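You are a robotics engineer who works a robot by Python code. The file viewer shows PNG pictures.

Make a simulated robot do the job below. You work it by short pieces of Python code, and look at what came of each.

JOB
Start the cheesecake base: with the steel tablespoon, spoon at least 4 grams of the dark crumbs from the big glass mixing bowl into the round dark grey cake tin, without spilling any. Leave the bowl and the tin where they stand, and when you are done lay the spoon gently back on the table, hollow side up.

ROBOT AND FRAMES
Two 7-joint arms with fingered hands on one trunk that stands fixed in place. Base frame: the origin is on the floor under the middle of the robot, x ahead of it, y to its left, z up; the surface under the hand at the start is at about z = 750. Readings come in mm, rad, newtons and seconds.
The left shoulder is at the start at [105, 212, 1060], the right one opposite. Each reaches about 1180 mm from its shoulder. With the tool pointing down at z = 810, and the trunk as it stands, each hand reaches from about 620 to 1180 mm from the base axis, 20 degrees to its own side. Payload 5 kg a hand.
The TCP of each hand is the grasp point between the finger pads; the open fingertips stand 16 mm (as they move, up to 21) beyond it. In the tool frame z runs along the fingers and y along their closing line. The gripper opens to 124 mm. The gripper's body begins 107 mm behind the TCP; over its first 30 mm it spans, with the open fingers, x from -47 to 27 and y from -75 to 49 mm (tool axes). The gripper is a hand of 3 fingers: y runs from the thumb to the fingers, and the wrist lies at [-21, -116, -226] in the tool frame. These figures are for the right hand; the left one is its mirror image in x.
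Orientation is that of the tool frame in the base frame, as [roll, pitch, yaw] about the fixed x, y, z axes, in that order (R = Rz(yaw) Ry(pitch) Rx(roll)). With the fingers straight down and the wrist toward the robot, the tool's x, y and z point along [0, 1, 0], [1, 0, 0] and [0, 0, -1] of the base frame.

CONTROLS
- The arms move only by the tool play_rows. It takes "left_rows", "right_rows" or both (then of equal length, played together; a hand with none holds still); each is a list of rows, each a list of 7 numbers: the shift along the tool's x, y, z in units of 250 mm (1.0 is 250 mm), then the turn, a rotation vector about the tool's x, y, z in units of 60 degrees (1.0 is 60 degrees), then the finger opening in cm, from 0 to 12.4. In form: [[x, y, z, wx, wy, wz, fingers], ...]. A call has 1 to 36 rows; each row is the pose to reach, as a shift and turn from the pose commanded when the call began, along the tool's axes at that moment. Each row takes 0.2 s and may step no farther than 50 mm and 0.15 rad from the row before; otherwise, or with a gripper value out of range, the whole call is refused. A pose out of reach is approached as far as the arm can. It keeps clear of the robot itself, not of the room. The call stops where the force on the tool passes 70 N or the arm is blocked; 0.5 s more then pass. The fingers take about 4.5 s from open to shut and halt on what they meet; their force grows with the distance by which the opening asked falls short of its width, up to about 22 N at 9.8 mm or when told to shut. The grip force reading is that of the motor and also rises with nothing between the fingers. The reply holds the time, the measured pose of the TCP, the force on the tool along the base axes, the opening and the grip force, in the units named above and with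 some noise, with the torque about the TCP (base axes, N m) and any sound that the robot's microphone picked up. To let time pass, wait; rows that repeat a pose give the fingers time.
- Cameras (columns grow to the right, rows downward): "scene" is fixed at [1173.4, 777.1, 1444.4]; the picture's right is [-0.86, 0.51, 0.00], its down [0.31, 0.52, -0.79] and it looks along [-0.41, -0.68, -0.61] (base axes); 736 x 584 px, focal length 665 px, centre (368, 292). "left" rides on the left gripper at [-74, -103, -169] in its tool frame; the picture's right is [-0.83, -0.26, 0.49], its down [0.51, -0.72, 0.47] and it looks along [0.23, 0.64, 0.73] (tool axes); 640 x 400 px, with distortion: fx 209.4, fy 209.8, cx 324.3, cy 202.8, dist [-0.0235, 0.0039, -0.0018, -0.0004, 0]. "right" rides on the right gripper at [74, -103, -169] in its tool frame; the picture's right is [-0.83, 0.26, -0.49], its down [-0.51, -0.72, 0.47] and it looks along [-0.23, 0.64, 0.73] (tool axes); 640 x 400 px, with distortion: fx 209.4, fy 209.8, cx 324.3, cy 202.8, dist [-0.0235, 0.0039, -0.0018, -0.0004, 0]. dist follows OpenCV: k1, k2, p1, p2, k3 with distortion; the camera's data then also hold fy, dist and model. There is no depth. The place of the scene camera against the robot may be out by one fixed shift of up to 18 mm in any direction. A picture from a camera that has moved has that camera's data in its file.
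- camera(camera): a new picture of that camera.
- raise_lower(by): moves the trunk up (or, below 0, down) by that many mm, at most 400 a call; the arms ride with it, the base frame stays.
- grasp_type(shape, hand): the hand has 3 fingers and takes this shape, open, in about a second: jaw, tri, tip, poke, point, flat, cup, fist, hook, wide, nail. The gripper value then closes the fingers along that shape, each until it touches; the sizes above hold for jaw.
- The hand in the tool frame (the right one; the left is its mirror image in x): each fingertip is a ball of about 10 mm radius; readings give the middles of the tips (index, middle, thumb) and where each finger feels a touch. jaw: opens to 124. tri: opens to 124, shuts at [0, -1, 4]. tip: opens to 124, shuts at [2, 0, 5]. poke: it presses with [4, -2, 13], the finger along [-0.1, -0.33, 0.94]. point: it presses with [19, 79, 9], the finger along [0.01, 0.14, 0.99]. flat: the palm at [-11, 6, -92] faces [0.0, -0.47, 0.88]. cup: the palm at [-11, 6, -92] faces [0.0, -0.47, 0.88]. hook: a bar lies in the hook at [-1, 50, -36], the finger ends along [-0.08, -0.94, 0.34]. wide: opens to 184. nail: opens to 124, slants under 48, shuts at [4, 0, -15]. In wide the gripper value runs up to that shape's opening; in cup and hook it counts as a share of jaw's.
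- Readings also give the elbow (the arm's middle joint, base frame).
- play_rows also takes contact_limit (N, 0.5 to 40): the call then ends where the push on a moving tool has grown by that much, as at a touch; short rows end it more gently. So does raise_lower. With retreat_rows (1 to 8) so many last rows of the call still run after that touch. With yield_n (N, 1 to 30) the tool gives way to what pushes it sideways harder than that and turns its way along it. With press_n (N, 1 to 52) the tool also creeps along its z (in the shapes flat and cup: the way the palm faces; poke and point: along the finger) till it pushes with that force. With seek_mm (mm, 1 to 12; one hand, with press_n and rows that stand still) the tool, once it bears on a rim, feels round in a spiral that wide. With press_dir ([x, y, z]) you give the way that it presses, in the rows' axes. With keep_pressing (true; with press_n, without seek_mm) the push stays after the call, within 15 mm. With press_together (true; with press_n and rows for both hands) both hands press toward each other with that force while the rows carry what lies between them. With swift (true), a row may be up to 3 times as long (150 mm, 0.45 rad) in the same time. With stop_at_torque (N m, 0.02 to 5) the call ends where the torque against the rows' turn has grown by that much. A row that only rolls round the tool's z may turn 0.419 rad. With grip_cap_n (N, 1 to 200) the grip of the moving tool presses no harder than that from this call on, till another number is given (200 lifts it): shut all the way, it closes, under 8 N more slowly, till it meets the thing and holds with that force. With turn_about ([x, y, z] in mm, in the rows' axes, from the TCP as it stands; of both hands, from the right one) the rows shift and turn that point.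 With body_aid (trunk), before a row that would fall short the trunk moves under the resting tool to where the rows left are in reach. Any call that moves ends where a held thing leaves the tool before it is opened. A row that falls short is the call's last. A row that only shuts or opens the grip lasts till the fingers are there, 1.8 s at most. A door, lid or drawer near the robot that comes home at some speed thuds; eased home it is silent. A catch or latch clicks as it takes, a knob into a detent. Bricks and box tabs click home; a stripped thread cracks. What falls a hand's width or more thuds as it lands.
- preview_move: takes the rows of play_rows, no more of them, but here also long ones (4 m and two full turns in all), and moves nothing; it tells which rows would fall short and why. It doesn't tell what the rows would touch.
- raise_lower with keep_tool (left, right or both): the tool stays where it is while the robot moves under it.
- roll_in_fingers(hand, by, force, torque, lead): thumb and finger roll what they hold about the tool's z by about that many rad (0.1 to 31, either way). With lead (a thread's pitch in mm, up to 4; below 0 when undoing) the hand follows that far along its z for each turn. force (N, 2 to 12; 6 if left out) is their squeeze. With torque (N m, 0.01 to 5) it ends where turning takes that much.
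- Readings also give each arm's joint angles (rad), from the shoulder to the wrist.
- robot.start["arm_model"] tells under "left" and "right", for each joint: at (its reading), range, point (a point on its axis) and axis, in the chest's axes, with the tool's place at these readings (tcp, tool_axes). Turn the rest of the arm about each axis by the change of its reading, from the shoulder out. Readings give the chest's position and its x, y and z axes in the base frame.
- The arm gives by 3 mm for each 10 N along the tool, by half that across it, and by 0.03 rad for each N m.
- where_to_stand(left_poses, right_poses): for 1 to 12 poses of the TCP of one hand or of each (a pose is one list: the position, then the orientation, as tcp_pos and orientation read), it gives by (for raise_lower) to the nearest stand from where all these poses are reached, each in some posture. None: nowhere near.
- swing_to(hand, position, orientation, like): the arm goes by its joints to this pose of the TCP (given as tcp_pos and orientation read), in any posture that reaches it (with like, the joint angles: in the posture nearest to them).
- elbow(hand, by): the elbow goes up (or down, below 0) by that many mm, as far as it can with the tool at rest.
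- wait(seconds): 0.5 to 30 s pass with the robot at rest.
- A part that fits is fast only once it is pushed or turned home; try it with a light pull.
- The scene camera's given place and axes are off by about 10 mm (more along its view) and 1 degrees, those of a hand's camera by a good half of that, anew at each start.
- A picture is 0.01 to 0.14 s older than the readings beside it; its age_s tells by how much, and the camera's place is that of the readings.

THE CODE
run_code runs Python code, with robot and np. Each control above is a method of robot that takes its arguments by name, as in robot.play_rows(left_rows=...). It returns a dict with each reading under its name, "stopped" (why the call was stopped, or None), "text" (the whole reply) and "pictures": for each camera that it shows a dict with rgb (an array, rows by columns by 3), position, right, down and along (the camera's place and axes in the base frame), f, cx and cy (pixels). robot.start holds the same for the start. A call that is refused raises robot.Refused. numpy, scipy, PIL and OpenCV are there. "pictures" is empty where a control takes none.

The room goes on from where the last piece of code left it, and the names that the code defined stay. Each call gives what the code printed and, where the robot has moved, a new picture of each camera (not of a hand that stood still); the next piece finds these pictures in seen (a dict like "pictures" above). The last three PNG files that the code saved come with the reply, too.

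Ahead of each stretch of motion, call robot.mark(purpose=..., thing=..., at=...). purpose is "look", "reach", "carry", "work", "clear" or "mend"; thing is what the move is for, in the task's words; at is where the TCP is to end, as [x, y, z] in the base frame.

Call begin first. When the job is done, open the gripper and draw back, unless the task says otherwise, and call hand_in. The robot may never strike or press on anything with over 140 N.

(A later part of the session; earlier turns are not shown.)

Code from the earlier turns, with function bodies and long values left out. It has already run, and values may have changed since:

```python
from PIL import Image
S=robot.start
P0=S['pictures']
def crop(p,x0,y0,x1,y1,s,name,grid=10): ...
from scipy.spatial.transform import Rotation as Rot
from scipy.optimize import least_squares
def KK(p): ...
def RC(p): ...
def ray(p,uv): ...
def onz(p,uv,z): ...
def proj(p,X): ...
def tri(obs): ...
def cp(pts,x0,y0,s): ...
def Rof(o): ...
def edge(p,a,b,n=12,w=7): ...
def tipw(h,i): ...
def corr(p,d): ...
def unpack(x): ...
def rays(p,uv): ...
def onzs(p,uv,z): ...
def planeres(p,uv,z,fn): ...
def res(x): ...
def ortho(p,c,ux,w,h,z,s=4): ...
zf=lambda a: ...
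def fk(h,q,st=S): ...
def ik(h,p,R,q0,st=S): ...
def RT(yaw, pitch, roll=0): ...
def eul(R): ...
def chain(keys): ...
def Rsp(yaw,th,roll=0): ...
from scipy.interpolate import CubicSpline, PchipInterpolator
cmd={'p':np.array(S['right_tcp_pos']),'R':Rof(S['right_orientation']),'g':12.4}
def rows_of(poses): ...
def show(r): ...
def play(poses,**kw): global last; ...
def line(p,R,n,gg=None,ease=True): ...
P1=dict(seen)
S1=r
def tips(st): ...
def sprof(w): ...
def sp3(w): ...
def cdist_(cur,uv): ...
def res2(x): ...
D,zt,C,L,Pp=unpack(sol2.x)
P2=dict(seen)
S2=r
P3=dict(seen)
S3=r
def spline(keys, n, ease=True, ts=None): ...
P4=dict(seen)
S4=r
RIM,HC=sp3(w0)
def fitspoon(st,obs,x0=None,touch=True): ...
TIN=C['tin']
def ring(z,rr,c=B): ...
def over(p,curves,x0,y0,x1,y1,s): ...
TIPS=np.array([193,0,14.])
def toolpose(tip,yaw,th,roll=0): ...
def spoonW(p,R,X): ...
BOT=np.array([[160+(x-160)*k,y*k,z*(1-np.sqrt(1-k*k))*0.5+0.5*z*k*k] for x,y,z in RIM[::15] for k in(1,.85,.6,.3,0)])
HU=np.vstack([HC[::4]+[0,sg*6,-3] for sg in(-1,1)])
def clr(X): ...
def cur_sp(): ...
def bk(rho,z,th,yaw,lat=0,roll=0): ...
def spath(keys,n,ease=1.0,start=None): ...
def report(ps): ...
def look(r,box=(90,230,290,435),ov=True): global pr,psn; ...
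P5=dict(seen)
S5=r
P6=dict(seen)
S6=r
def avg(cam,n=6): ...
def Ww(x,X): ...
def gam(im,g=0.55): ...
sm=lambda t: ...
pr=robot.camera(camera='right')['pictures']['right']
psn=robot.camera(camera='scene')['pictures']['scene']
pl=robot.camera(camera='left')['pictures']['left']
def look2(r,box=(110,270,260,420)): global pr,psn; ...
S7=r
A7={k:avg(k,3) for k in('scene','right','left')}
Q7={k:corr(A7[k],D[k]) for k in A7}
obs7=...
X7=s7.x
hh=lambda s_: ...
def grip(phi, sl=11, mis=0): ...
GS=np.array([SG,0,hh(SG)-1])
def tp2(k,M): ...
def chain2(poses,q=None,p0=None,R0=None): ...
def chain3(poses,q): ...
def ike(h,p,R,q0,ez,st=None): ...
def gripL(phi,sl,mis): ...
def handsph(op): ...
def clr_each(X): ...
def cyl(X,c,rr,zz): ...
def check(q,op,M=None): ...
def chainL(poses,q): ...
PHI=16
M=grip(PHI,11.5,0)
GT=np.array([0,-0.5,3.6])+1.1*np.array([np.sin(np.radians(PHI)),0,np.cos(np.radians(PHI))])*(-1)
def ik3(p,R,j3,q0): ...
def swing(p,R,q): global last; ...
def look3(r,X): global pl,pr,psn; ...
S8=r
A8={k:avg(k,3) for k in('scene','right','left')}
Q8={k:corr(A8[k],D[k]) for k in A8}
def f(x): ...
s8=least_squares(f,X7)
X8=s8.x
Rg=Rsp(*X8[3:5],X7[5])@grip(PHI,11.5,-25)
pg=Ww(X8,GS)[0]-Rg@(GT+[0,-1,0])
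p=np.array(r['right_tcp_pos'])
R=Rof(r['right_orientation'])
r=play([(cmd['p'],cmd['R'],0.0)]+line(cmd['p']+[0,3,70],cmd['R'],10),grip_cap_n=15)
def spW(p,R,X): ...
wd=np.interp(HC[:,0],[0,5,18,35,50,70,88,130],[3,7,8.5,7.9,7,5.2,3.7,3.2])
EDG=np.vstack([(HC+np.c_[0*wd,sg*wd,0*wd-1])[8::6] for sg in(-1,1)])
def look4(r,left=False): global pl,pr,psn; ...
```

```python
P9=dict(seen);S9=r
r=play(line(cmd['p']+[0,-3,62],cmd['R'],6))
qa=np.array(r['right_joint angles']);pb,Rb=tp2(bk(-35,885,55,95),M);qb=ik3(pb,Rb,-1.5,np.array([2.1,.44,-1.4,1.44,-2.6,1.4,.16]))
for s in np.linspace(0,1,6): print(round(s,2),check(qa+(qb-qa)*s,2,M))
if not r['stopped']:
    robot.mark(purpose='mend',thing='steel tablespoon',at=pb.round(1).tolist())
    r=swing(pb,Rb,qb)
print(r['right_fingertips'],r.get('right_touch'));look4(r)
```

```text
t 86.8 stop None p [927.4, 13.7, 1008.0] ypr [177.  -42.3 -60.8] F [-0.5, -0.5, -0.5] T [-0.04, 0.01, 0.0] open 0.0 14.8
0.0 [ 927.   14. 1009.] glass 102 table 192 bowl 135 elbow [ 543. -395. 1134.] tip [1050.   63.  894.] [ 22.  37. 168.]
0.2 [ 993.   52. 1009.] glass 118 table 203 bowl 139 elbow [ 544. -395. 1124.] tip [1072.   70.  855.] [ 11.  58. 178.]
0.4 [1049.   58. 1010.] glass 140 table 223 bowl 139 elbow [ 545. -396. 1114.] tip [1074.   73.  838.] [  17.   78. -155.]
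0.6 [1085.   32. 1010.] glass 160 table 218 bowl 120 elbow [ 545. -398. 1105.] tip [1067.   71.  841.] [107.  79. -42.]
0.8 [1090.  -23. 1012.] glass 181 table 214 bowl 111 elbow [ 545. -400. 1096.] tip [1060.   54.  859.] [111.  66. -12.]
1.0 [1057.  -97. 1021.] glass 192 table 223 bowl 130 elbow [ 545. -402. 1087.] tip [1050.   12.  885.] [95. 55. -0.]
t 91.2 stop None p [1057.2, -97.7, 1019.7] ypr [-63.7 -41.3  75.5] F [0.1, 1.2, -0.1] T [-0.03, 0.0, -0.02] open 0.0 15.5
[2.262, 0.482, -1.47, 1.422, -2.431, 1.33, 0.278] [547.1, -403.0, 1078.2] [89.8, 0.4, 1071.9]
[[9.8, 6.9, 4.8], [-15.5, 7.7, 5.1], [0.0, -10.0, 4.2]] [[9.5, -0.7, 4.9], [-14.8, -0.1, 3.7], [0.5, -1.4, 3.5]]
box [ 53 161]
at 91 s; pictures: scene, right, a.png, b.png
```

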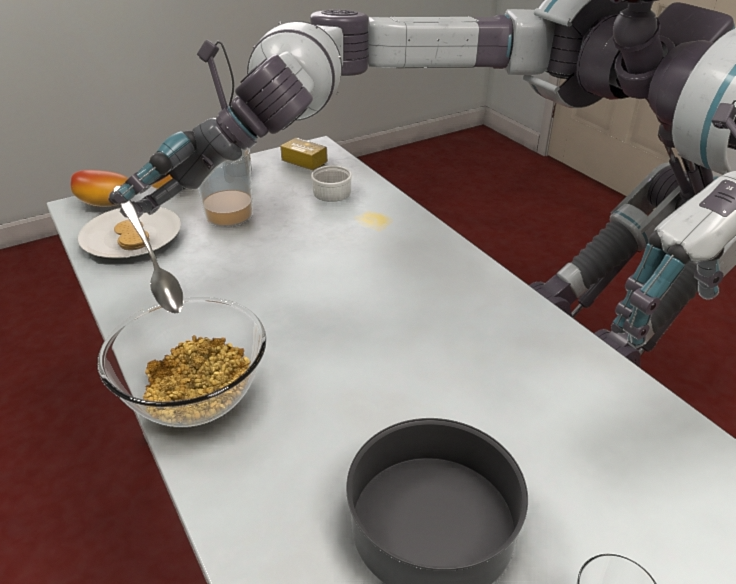

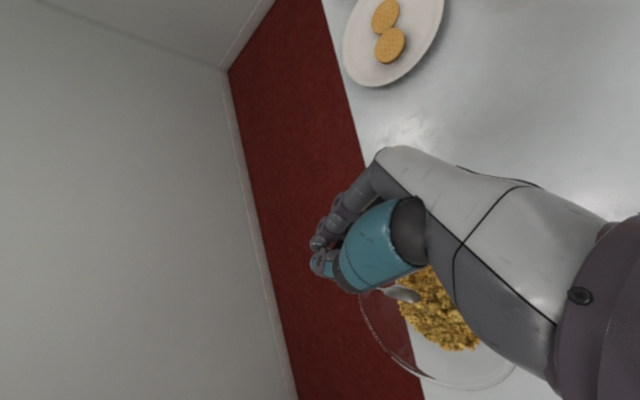

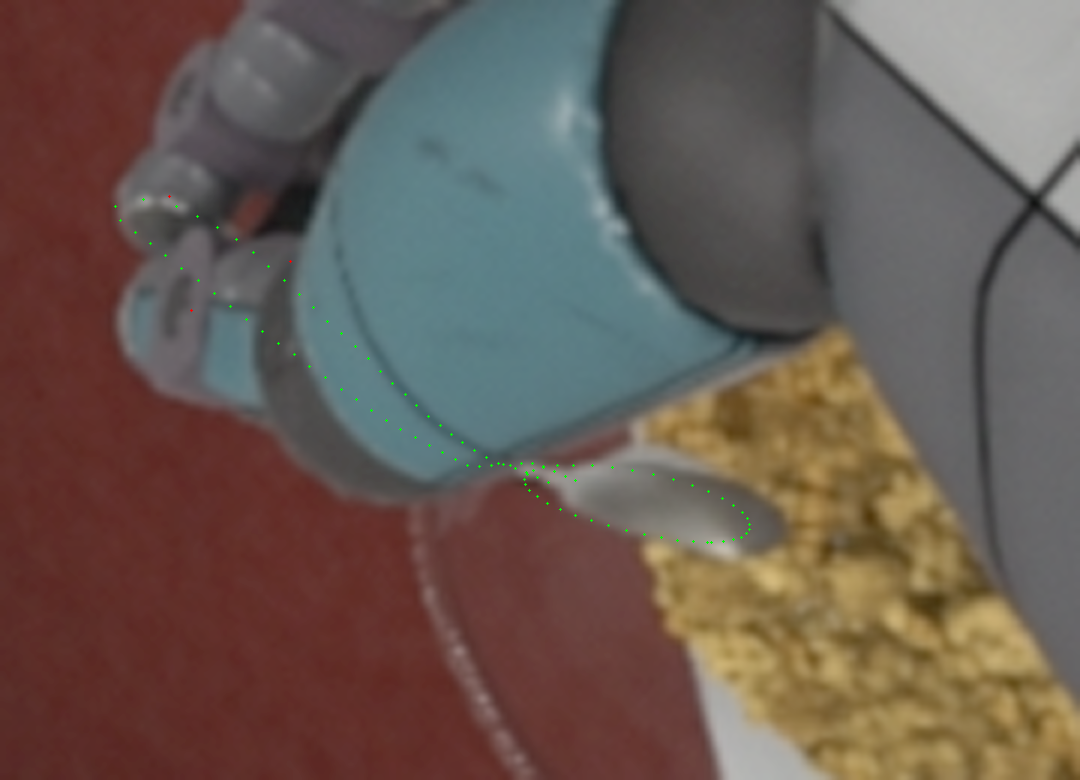

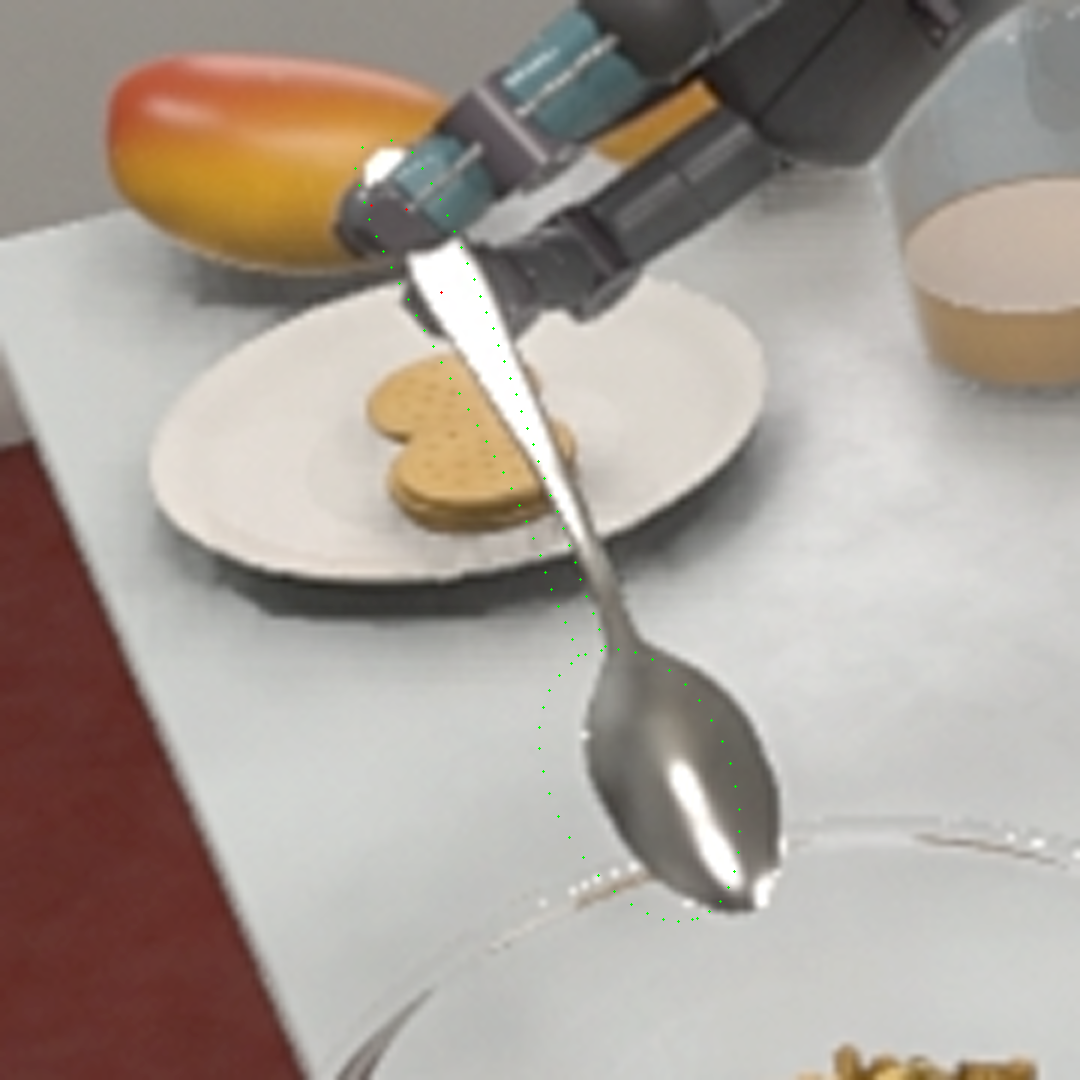

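```python
P10=dict(seen);S10=r;M0=M.copy();GT0=GT.copy()
def refit(st,obs):
    global M,GT
    p=np.array(st['right_tcp_pos']);R=Rof(st['right_orientation']);Ma,Ga=M.copy(),GT.copy()
    def W(x,X): return p+((X-GS)@(Rot.from_rotvec(x[3:]).as_matrix()@Ma)+Ga+x[:3])@R.T
    def f(x):
        r=[]
        for cam,ro,ho in obs:
            r+=list(cdist_(proj(cam,W(x,RIM)),ro)/.7)+list(cdist_(proj(cam,W(x,HC)),ho)/1)
        return np.r_[r,x[:3]/[3,1,2],x[3:]/0.15]
    s=least_squares(f,np.zeros(6));print(s.x[:3],np.degrees(s.x[3:]),np.sqrt(np.mean(s.fun**2)));M=Rot.from_rotvec(s.x[3:]).as_matrix()@Ma;GT=Ga+s.x[:3]
refit(r,[(corr(pr,D['right']),cp([(590,462),(640,447),(700,458),(755,488),(785,527),(750,556),(690,555),(630,535),(585,510)],290,210,6),[]),
 (corr(psn,D['scene']),cp([(690,663),(745,715),(777,790),(782,860),(745,912),(685,900),(625,845),(587,765),(592,700)],53,161,6),cp([(440,265),(480,345),(520,425),(560,495),(592,560),(615,615)],53,161,6))])
for c in r['right_touch']: print((M@(np.array(c)-GT)+GS).round(1))
def cur2():
    Rs=cmd['R']@M.T;return np.r_[spW(cmd['p'],cmd['R'],TIPS)[0],Rot.from_matrix(Rs).as_euler('ZYX',degrees=True)]
def spath2(keys,n,ease=1.0,start=None):
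    K=np.array([cur2() if start is None else start]+list(keys));d=np.r_[0,np.cumsum(np.linalg.norm(np.diff(K,axis=0)*[1,1,1,2.2,2.2,2.2],axis=1))]
    f=PchipInterpolator(d/d[-1],K);out=[]
    for i in range(1,n+1):
        t=i/n;s=ease*t*t*(3-2*t)+(1-ease)*t;out.append((*tp2(f(s),M),cmd['g']))
    return out
HS=handsph(0);HS=np.vstack([HS]+[(HS[a]+HS[b])/2 for a,b in((1,4),(4,7),(7,10),(10,12),(3,6))])
def rep2(ps):
    for p,R,*_ in ps:
        X=p+HS[:,:3]@R.T;c=clr_each(X)-HS[:,3]
        print(spW(p,R,TIPS)[0].round(),p.round(),'bowl %.1f handle %.1f hand %.1f (%d) table %.0f tin %.0f'%(clr(spW(p,R,BOT)),clr(spW(p,R,HU)),c.min(),c.argmin(),(X[:,2]-HS[:,3]).min()-749,(cyl(X,TIN,105,825)-HS[:,3]).min()))
print(cur2())
for rho,z in((-40,785),(-25,768),(-10,764),(5,763),(20,763),(35,764),(50,768),(10,780),(30,780),(60,780),(10,800),(25,800),(60,800),(20,830)):
    for th in range(0,70):
        p,R=tp2(bk(rho,z,th,95),M);X=p+HS[:,:3]@R.T
        if clr(spW(p,R,HU))>5 and (clr_each(X)-HS[:,3]).min()>6 and clr(X[:5])>0: print(rho,z,'min pitch',th);break
```

```text
[-2.416  1.832  0.465] [ 9.697  0.86  -2.953] 1.1582627795026856
[ 8.3 -4.5  2.2]
[31.4  1.4  7. ]
[16.5 -1.5  5. ]
[1038.758   12.517  883.32   100.164   54.283   -5.487]
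-40 785 min pitch 47
-25 768 min pitch 48
-10 764 min pitch 46
5 763 min pitch 54
20 763 min pitch 56
35 764 min pitch 55
50 768 min pitch 51
10 780 min pitch 44
30 780 min pitch 49
60 780 min pitch 45
10 800 min pitch 27
25 800 min pitch 37
60 800 min pitch 39
20 830 min pitch 14
at 91 s; pictures: none, as the robot has not moved
```

```python
def intool(pic,st,k):
    q=corr(pic,D[k]);p=np.array(st['right_tcp_pos']);R=Rof(st['right_orientation']);q['position']=R.T@(q['position']-p)
    for a in('right','down','along'): q[a]=R.T@q[a]
    return q
cams=[intool(Pk['right'],Sk,'right') for Pk,Sk in((P0,S),(P1,S1),(P2,S2),(P3,S3),(P4,S4),(P5,S5),(P6,S6),(A7,S7),(A8,S8),(P9,S9),(P10,S10))]
CT={a:np.mean([c[a] for c in cams],0) for a in('position','right','down','along')};print(CT,np.std([c['position'] for c in cams],0))
def handcam(pic,st):
    q=dict(pic);p=np.array(st['right_tcp_pos']);R=Rof(st['right_orientation']);q['position']=p+R@CT['position']
    for a in('right','down','along'): q[a]=R@CT[a]
    return q
for nm,a,b,c in(('PIP',(475,160),(590,262),(243,272)),('DIP',(598,260),(495,290),(330,380))):
    print(nm,tri([(intool(P9['scene'],S9,'scene'),cp([a],131,214,6)[0]),(intool(P10['scene'],S10,'scene'),cp([b],53,161,6)[0]),(intool(P4['scene'],S4,'scene'),cp([c],260,205,8)[0])]))
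M=M0.copy();GT=GT0.copy()
refit(r,[(handcam(pr,r),cp([(590,462),(640,447),(700,458),(755,488),(785,527),(750,556),(690,555),(630,535),(585,510)],290,210,6),[]),
 (corr(psn,D['scene']),cp([(690,663),(745,715),(777,790),(782,860),(745,912),(685,900),(625,845),(587,765),(592,700)],53,161,6),cp([(440,265),(480,345),(520,425),(560,495),(592,560),(615,615)],53,161,6))])
print(cur2())
def minpitch(rho,z,lat,roll):
    for th in range(5,66):
        p,R=tp2(bk(rho,z,th,95,lat,roll),M);X=p+HS[:,:3]@R.T
        if clr(spW(p,R,HU))>4 and (clr_each(X)-HS[:,3]).min()>5 and clr(X[:5])>0: return th
for lat,roll in((0,0),(25,0),(25,12)):
    print(lat,roll)
    for z in(765,778,790,805): print(z,[minpitch(rho,z,lat,roll) for rho in(-30,-20,-10,0,10,20,30,50)])
```

```text
{'position': array([  74.045,  -99.066, -171.506]), 'right': array([-0.827,  0.266, -0.495]), 'down': array([-0.512, -0.719,  0.469]), 'along': array([-0.231,  0.641,  0.732])} [0.768 0.866 0.746]
PIP (array([-17.096,  43.069, -36.035]), [array([-1.5,  0.7]), array([-2.6, -0. ]), array([ 0.3, -1.6])])
DIP (array([-16.238,  24.723,  -5.648]), [array([-0.8, -0.2]), array([-3.2,  1.2]), array([ 0.2, -2.4])])
[-2.268  1.516  0.437] [ 9.644  0.863 -2.868] 1.2392472516691264
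[1039.024   12.687  883.661  100.018   54.278   -5.553]
0 0
765 [50, 47, 45, 51, 54, 55, 55, 51]
778 [45, 42, 40, 38, 44, 48, 49, 48]
790 [40, 37, 34, 33, 31, 41, 44, 44]
805 [33, 29, 27, 26, 25, 30, 35, 38]
25 0
765 [52, 49, 46, 44, 51, 53, 55, 55]
778 [47, 44, 41, 39, 37, 45, 47, 49]
790 [42, 38, 35, 33, 32, 37, 41, 44]
805 [35, 31, 28, 26, 25, 24, 33, 37]
25 12
765 [51, 48, 46, 43, 50, 51, 52, 52]
778 [46, 43, 41, 38, 37, 43, 45, 46]
790 [41, 38, 35, 33, 32, 34, 39, 41]
805 [35, 31, 28, 27, 25, 24, 31, 34]
at 91 s; pictures: none, as the robot has not moved
```

```python
HS=handsph(0);HS[4]=(-17,23,-7,14);HS[7]=(-19,42,-36,16);HS[10]=(-19,36,-62,13);HS=np.vstack([HS]+[(HS[a]+HS[b])/2 for a,b in((1,4),(4,7),(7,10),(10,12),(3,6))])
def look4(r,left=False,ov=True):
    global pr,psn,pl
    pr,psn=[robot.camera(camera=k)['pictures'][k] for k in('right','scene')]
    p=np.array(r['right_tcp_pos']);R=Rof(r['right_orientation'])
    cs=[(spW(p,R,EDG),(0,255,0)),(spW(p,R,RIM[::8]),(0,255,0)),(tips(r),(255,0,0))] if ov else []
    Image.fromarray(gam(over(handcam(pr,r),cs,300,230,460,345,7),.8)).save('a.png')
    q=corr(psn,D['scene']);c=proj(q,spW(p,R,[100,0,10]))[0].astype(int);c=np.clip(c,[90,90],[646,494])
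    print('box',c-90);Image.fromarray(gam(over(q,cs,c[0]-90,c[1]-90,c[0]+90,c[1]+90,6),.85)).save('b.png')
    if left:
        pl=robot.camera(camera='left')['pictures']['left'];q=corr(pl,D['left']);c=proj(q,spW(p,R,[120,0,10]))[0].astype(int);c=np.clip(c,[65,55],[575,345])
        print('lbox',c-[65,55]);Image.fromarray(gam(over(q,cs,c[0]-65,c[1]-55,c[0]+65,c[1]+55,8),.75)).save('c.png')
YS=95;LT=20
ps=spath2([bk(-53,815,52,YS+1,LT-2,-1),bk(-49,790,52,YS,LT),bk(-31,772,51,YS,LT),bk(-8,766,47,YS,LT)],26,ease=0.5)
rep2(ps[9::2])
ok=min((clr_each(p+HS[:,:3]@R.T)-HS[:,3]).min() for p,R,_ in ps)>4 and min(clr(spW(p,R,HU)) for p,R,_ in ps)>3
if ok:
    robot.mark(purpose='work',thing='dark crumbs in the big glass mixing bowl',at=ps[-1][0].round(1).tolist())
    r=play(ps,contact_limit=3);print(r['right_fingertips'],r.get('right_touch'),r['right_elbow'],cur2());look4(r)
```

```text
[1036.   -7.  834.] [1048. -122.  967.] bowl 19.6 handle 35.5 hand 93.2 (4) table 167 tin 407
[1035.   -8.  820.] [1046. -124.  953.] bowl 12.6 handle 22.5 hand 83.2 (4) table 153 tin 399
[1034.   -7.  806.] [1043. -123.  939.] bowl 8.8 handle 12.3 hand 72.6 (4) table 139 tin 390
[1032.   -4.  792.] [1040. -121.  925.] bowl 7.2 handle 6.1 hand 61.5 (20) table 126 tin 379
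[1031.    2.  781.] [1039. -115.  913.] bowl 8.8 handle 6.6 hand 49.2 (20) table 114 tin 368
[1030.   12.  773.] [1038. -106.  904.] bowl 13.9 handle 8.1 hand 36.2 (20) table 104 tin 358
[1029.   22.  769.] [1037.  -99.  898.] bowl 13.8 handle 9.4 hand 26.9 (20) table 98 tin 351
[1028.   30.  767.] [1037.  -94.  892.] bowl 11.5 handle 9.7 hand 19.2 (20) table 92 tin 347
[1028.   37.  766.] [1037.  -90.  888.] bowl 10.7 handle 10.0 hand 13.5 (20) table 88 tin 345
t 98.0 stop None p [1037.1, -90.7, 887.4] ypr [-71.7 -33.8  73.4] F [0.1, 0.6, 0.3] T [-0.01, -0.02, -0.06] open 0.0 15.1
[[9.8, 6.9, 4.8], [-15.5, 7.7, 5.1], [0.0, -10.0, 4.2]] [[10.0, -1.0, 5.2], [-15.6, 0.1, 4.6], [0.8, -2.3, 4.3]] [550.6, -382.1, 1017.5] [1027.721   37.024  766.      95.      47.       0.   ]
box [ 87 233]
at 99 s; pictures: scene, right, a.png, b.png
```

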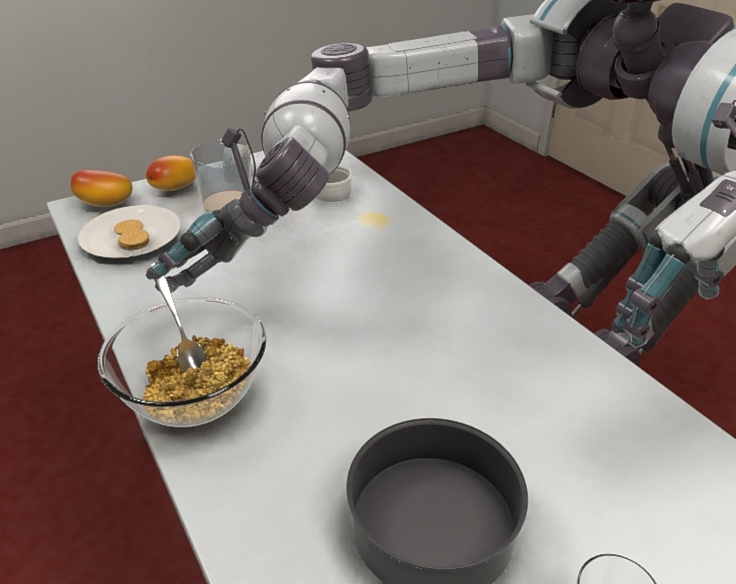

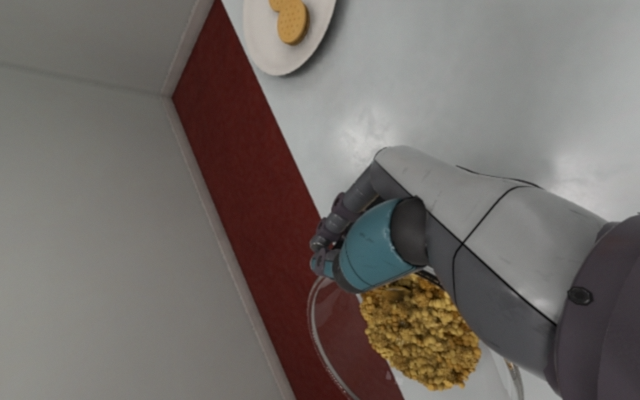

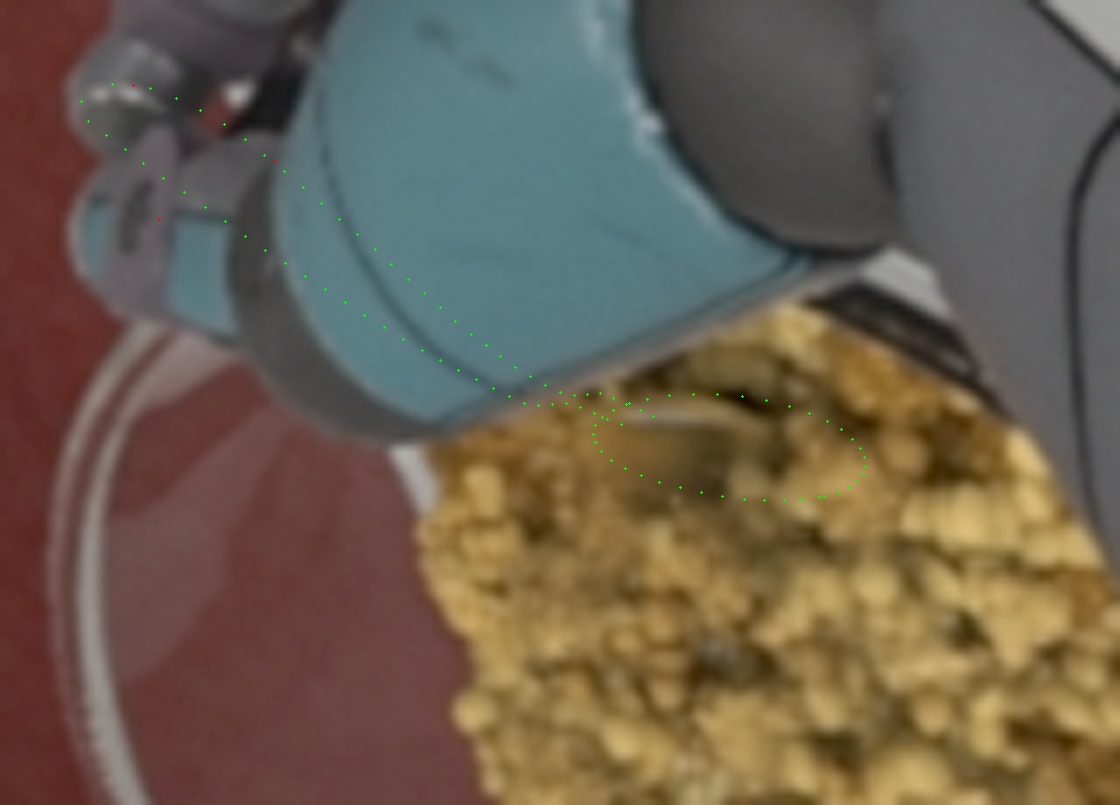

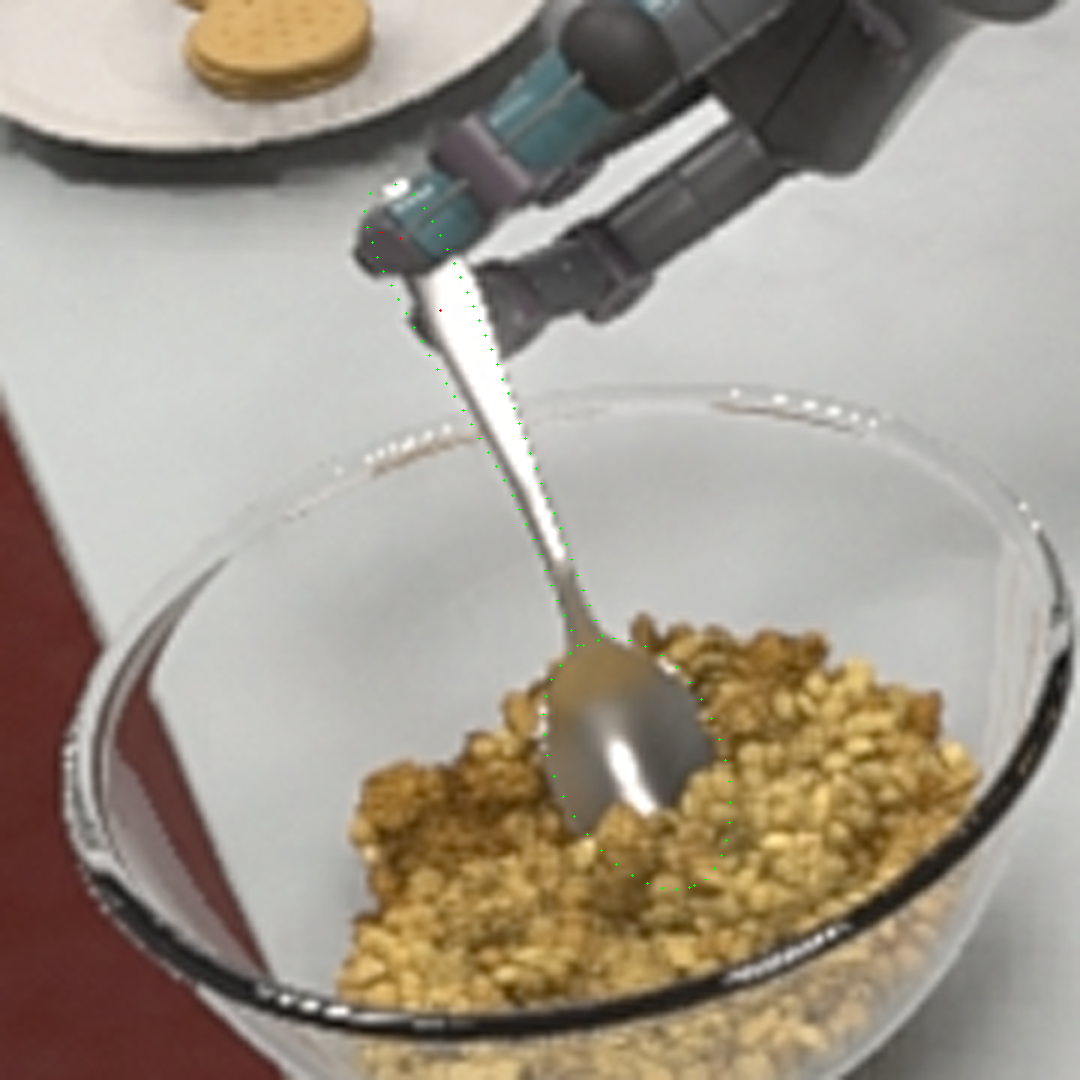

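```python
ps=spath2([bk(1,763,45.5,YS,LT),bk(7,774,40.5,YS,LT),bk(13,790,33,YS,LT),bk(17,806,25,YS,LT-1),bk(19,830,14,YS,LT-5),bk(22,868,1,YS+2,LT-12)],24,ease=0.5)
rep2(ps[::2])
ok=min((clr_each(p+HS[:,:3]@R.T)-HS[:,3]).min() for p,R,_ in ps)>2 and min(clr(spW(p,R,HU)) for p,R,_ in ps)>3
if ok:
    r=play(ps,contact_limit=3);print(r['right_fingertips'],r.get('right_touch'),r['right_elbow'],cur2());look4(r,True,False)
```

```text
[1027.   41.  764.] [1036.  -87.  885.] bowl 8.8 handle 9.8 hand 9.4 (20) table 85 tin 342
[1027.   48.  764.] [1036.  -84.  881.] bowl 8.1 handle 8.8 hand 4.0 (20) table 80 tin 340
[1026.   52.  773.] [1036.  -88.  881.] bowl 16.8 handle 9.7 hand 5.9 (20) table 79 tin 351
[1026.   55.  782.] [1037.  -92.  879.] bowl 25.7 handle 9.7 hand 7.2 (20) table 77 tin 362
[1026.   59.  793.] [1037.  -96.  877.] bowl 35.3 handle 9.2 hand 8.5 (20) table 74 tin 374
[1026.   62.  803.] [1038. -101.  872.] bowl 45.0 handle 8.1 hand 9.7 (20) table 70 tin 386
[1028.   63.  814.] [1040. -105.  868.] bowl 50.9 handle 7.0 hand 11.4 (20) table 66 tin 399
[1030.   64.  826.] [1042. -108.  864.] bowl 53.2 handle 6.5 hand 12.6 (1) table 63 tin 404
[1031.   65.  837.] [1045. -109.  862.] bowl 55.7 handle 7.5 hand 12.8 (20) table 61 tin 403
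[1033.   66.  848.] [1048. -110.  860.] bowl 58.4 handle 9.2 hand 11.9 (20) table 61 tin 402
[1035.   67.  857.] [1051. -109.  860.] bowl 61.1 handle 11.2 hand 10.6 (20) table 61 tin 401
[1036.   67.  865.] [1054. -108.  861.] bowl 63.6 handle 13.2 hand 9.2 (20) table 62 tin 400
t 109.1 stop None p [1056.2, -108.1, 860.4] ypr [-71.7  11.5  83.3] F [-0.1, -0.1, -0.5] T [-0.05, 0.0, -0.01] open 0.0 15.5
[[8.1, 7.3, 5.8], [-15.5, 8.8, 4.9], [1.5, -9.7, 4.5]] [[8.0, 0.6, 5.1], [-15.4, 0.7, 4.1], [0.6, -1.8, 4.2]] [509.7, -445.2, 944.0] [1036.326   67.598  868.      97.       1.       0.   ]
box [ 74 219]
lbox [371   0]
at 109 s; pictures: scene, right, a.png, b.png, c.png
```

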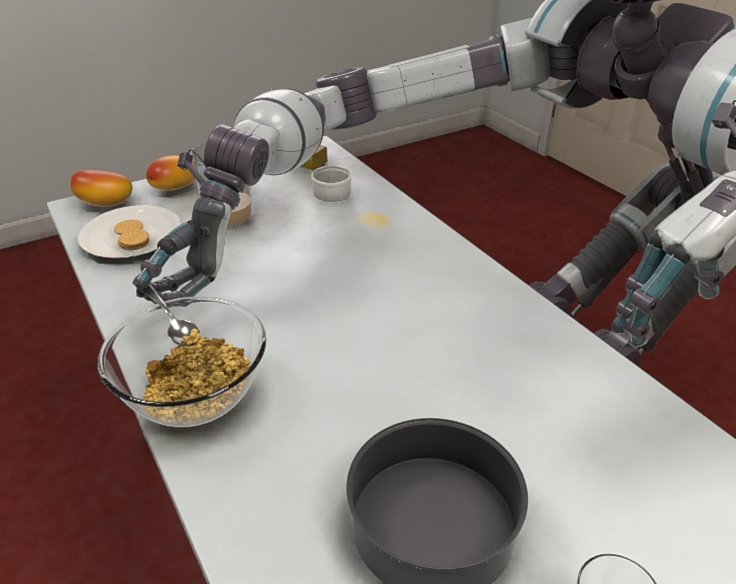

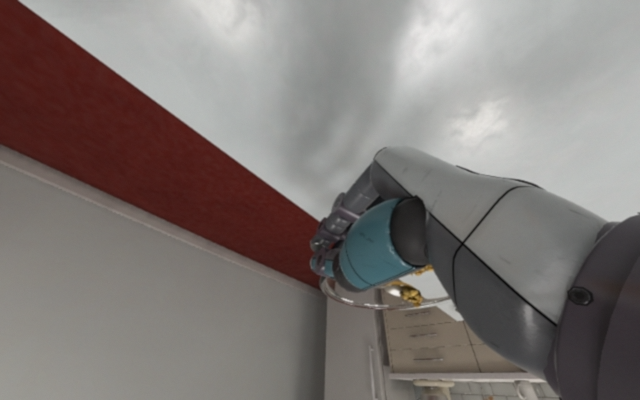

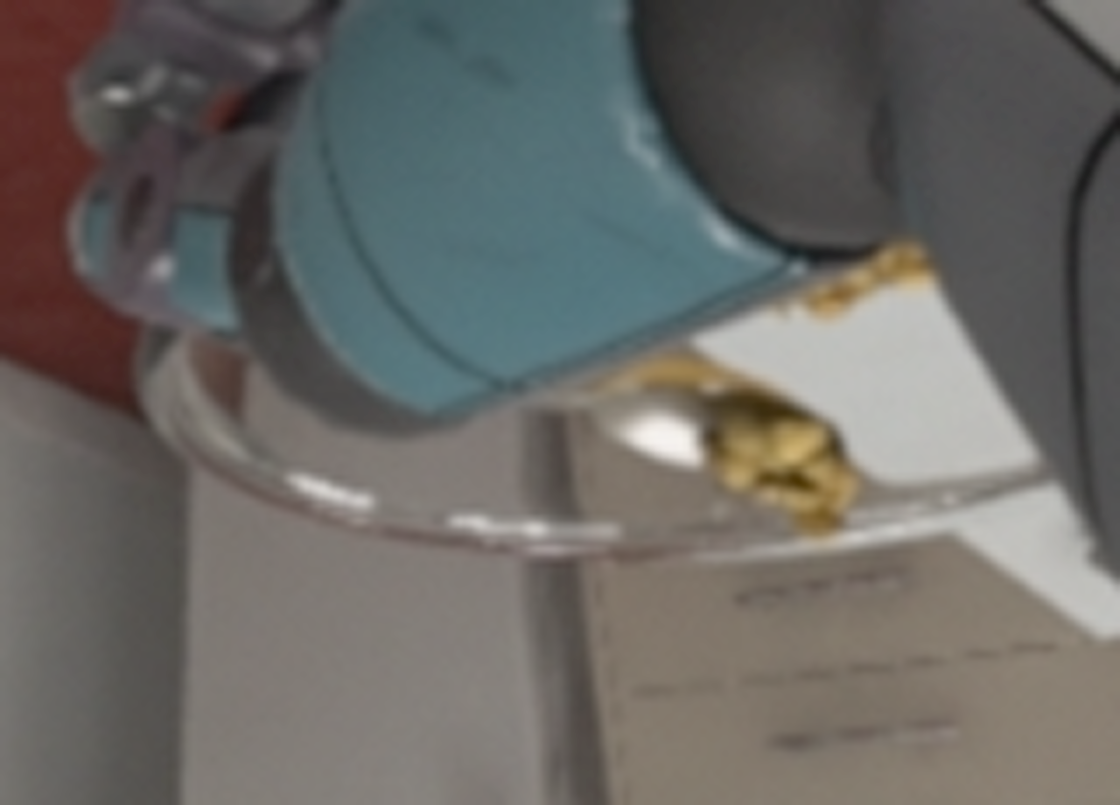

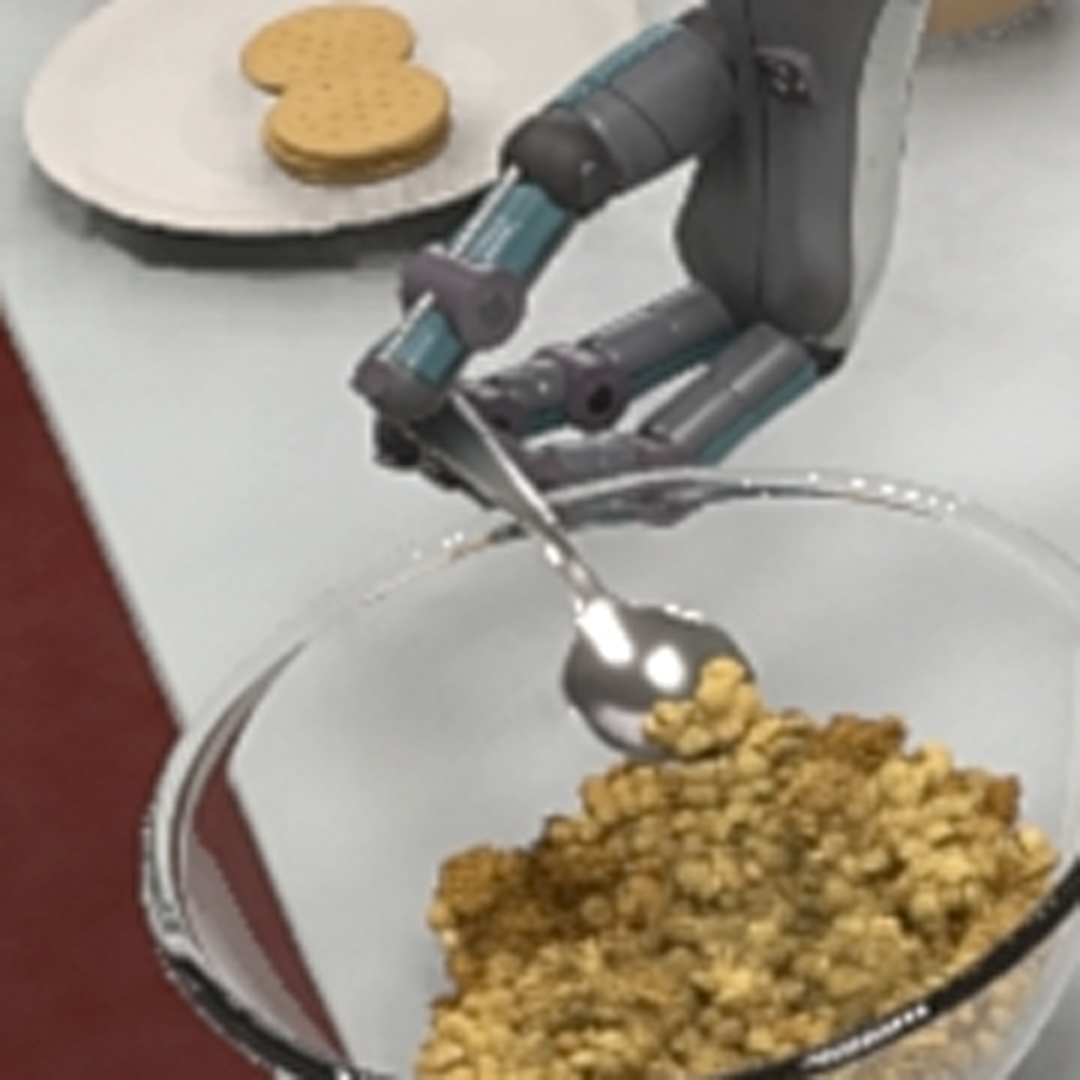

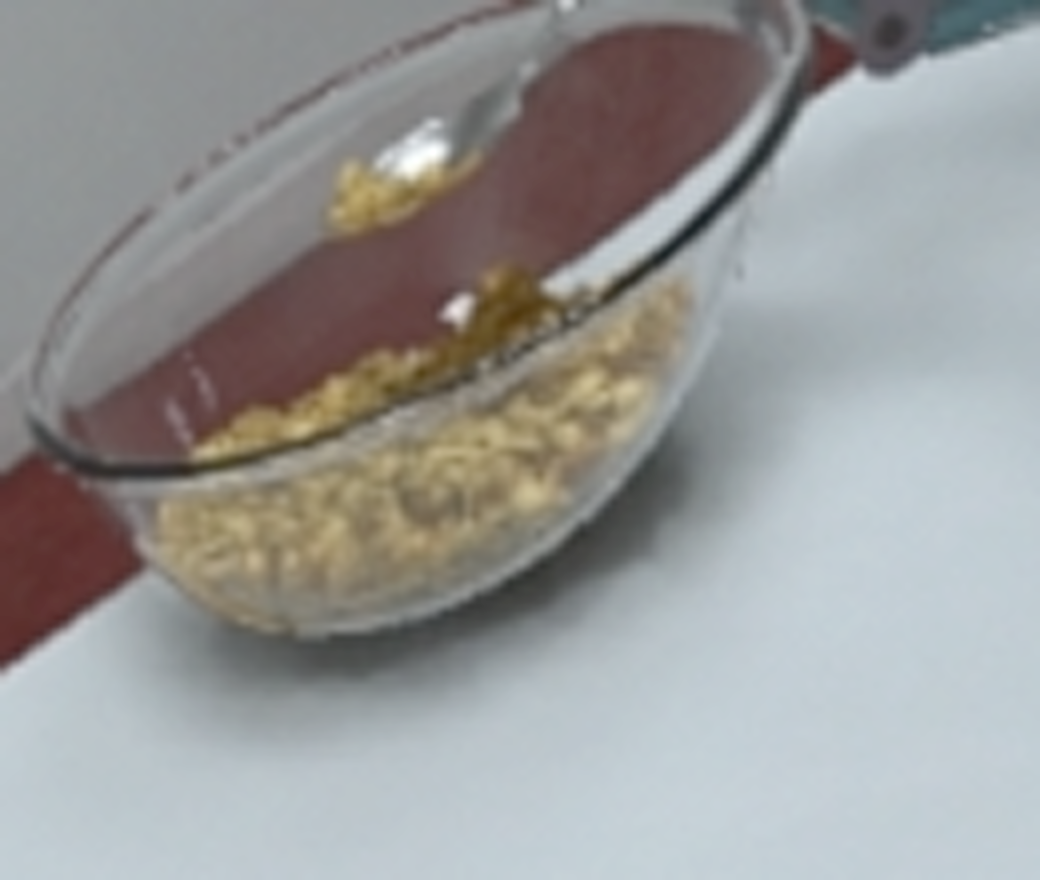

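```python
print(check(np.array(r['right_joint angles']),2,M))
def tk(z,th,rho=0,lat=0,yaw=120,roll=0):
    a=np.radians(yaw);return np.array([TIN[0]+rho*np.cos(a)-lat*np.sin(a),TIN[1]+rho*np.sin(a)+lat*np.cos(a),z,yaw,th,roll])
def safe(ps):
    Xs=[p+HS[:,:3]@R.T for p,R,_ in ps];Ys=[spW(p,R,np.vstack([HU,BOT])) for p,R,_ in ps]
    tw=lambda X:np.hypot(np.maximum(np.abs(np.hypot(X[:,0]-TIN[0],X[:,1]-TIN[1])-101)-4,0),np.maximum(X[:,2]-825,0))
    o=dict(hb=min((clr_each(X)-HS[:,3]).min() for X in Xs),ht=min((tw(X)-HS[:,3]).min() for X in Xs),sb=min(clr(Y) for Y in Ys),st=min(tw(Y).min() for Y in Ys),z=min(Y[:,2].min() for Y in Ys)-756)
    print({k:round(v,1) for k,v in o.items()});return min(o.values())>2
k=cur2()
ps=spath2([np.r_[k[0]-3,k[1]+2,925,98,-4,0],np.r_[1000,130,950,103,-5,0],np.r_[925,300,945,114,-5,0],tk(900,-3,8)],32)
if safe(ps):
    print(robot.preview_move(right_rows=rows_of(ps+[(*tp2(tk(830,20,8),M),0),(*tp2(tk(780,62,0),M),0)]))['text'])
    robot.mark(purpose='carry',thing='dark crumbs to the round dark grey cake tin',at=ps[-1][0].round(1).tolist())
    r=play(ps);print(r['right_fingertips'],r.get('right_touch'),r['right_elbow'],r['right_joint angles']);look4(r,True,False)
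```

```text
[1058. -108.  860.] glass 51 table 68 bowl 8 elbow [ 509. -445.  945.] tip [1039.   68.  867.] [97.  1. -0.]
{'hb': np.float64(7.5), 'ht': np.float64(39.6), 'sb': np.float64(15.3), 'st': np.float64(67.5), 'z': np.float64(100.1)}
every row is in reach
right fingertips at the last pose, as now bent (base frame): [[923.0, 320.0, 931.0], [912.0, 328.0, 913.0], [914.0, 334.0, 937.0]]
t 116.1 stop None p [951.3, 257.9, 880.1] ypr [-48.6  15.6  84.1] F [-0.6, -0.4, 0.2] T [-0.04, -0.02, -0.02] open 0.0 15.0
[[8.2, 6.8, 5.1], [-15.2, 8.0, 5.1], [-0.7, -10.7, 3.3]] [[8.0, 0.3, 5.9], [-14.7, 1.1, 3.6], [1.2, -2.4, 3.7]] [567.7, -258.9, 939.9] [1.948, 0.173, -1.232, 1.332, -2.012, 0.925, 0.496]
box [280 328]
lbox [260  56]
at 116 s; pictures: scene, right, a.png, b.png, c.png
```

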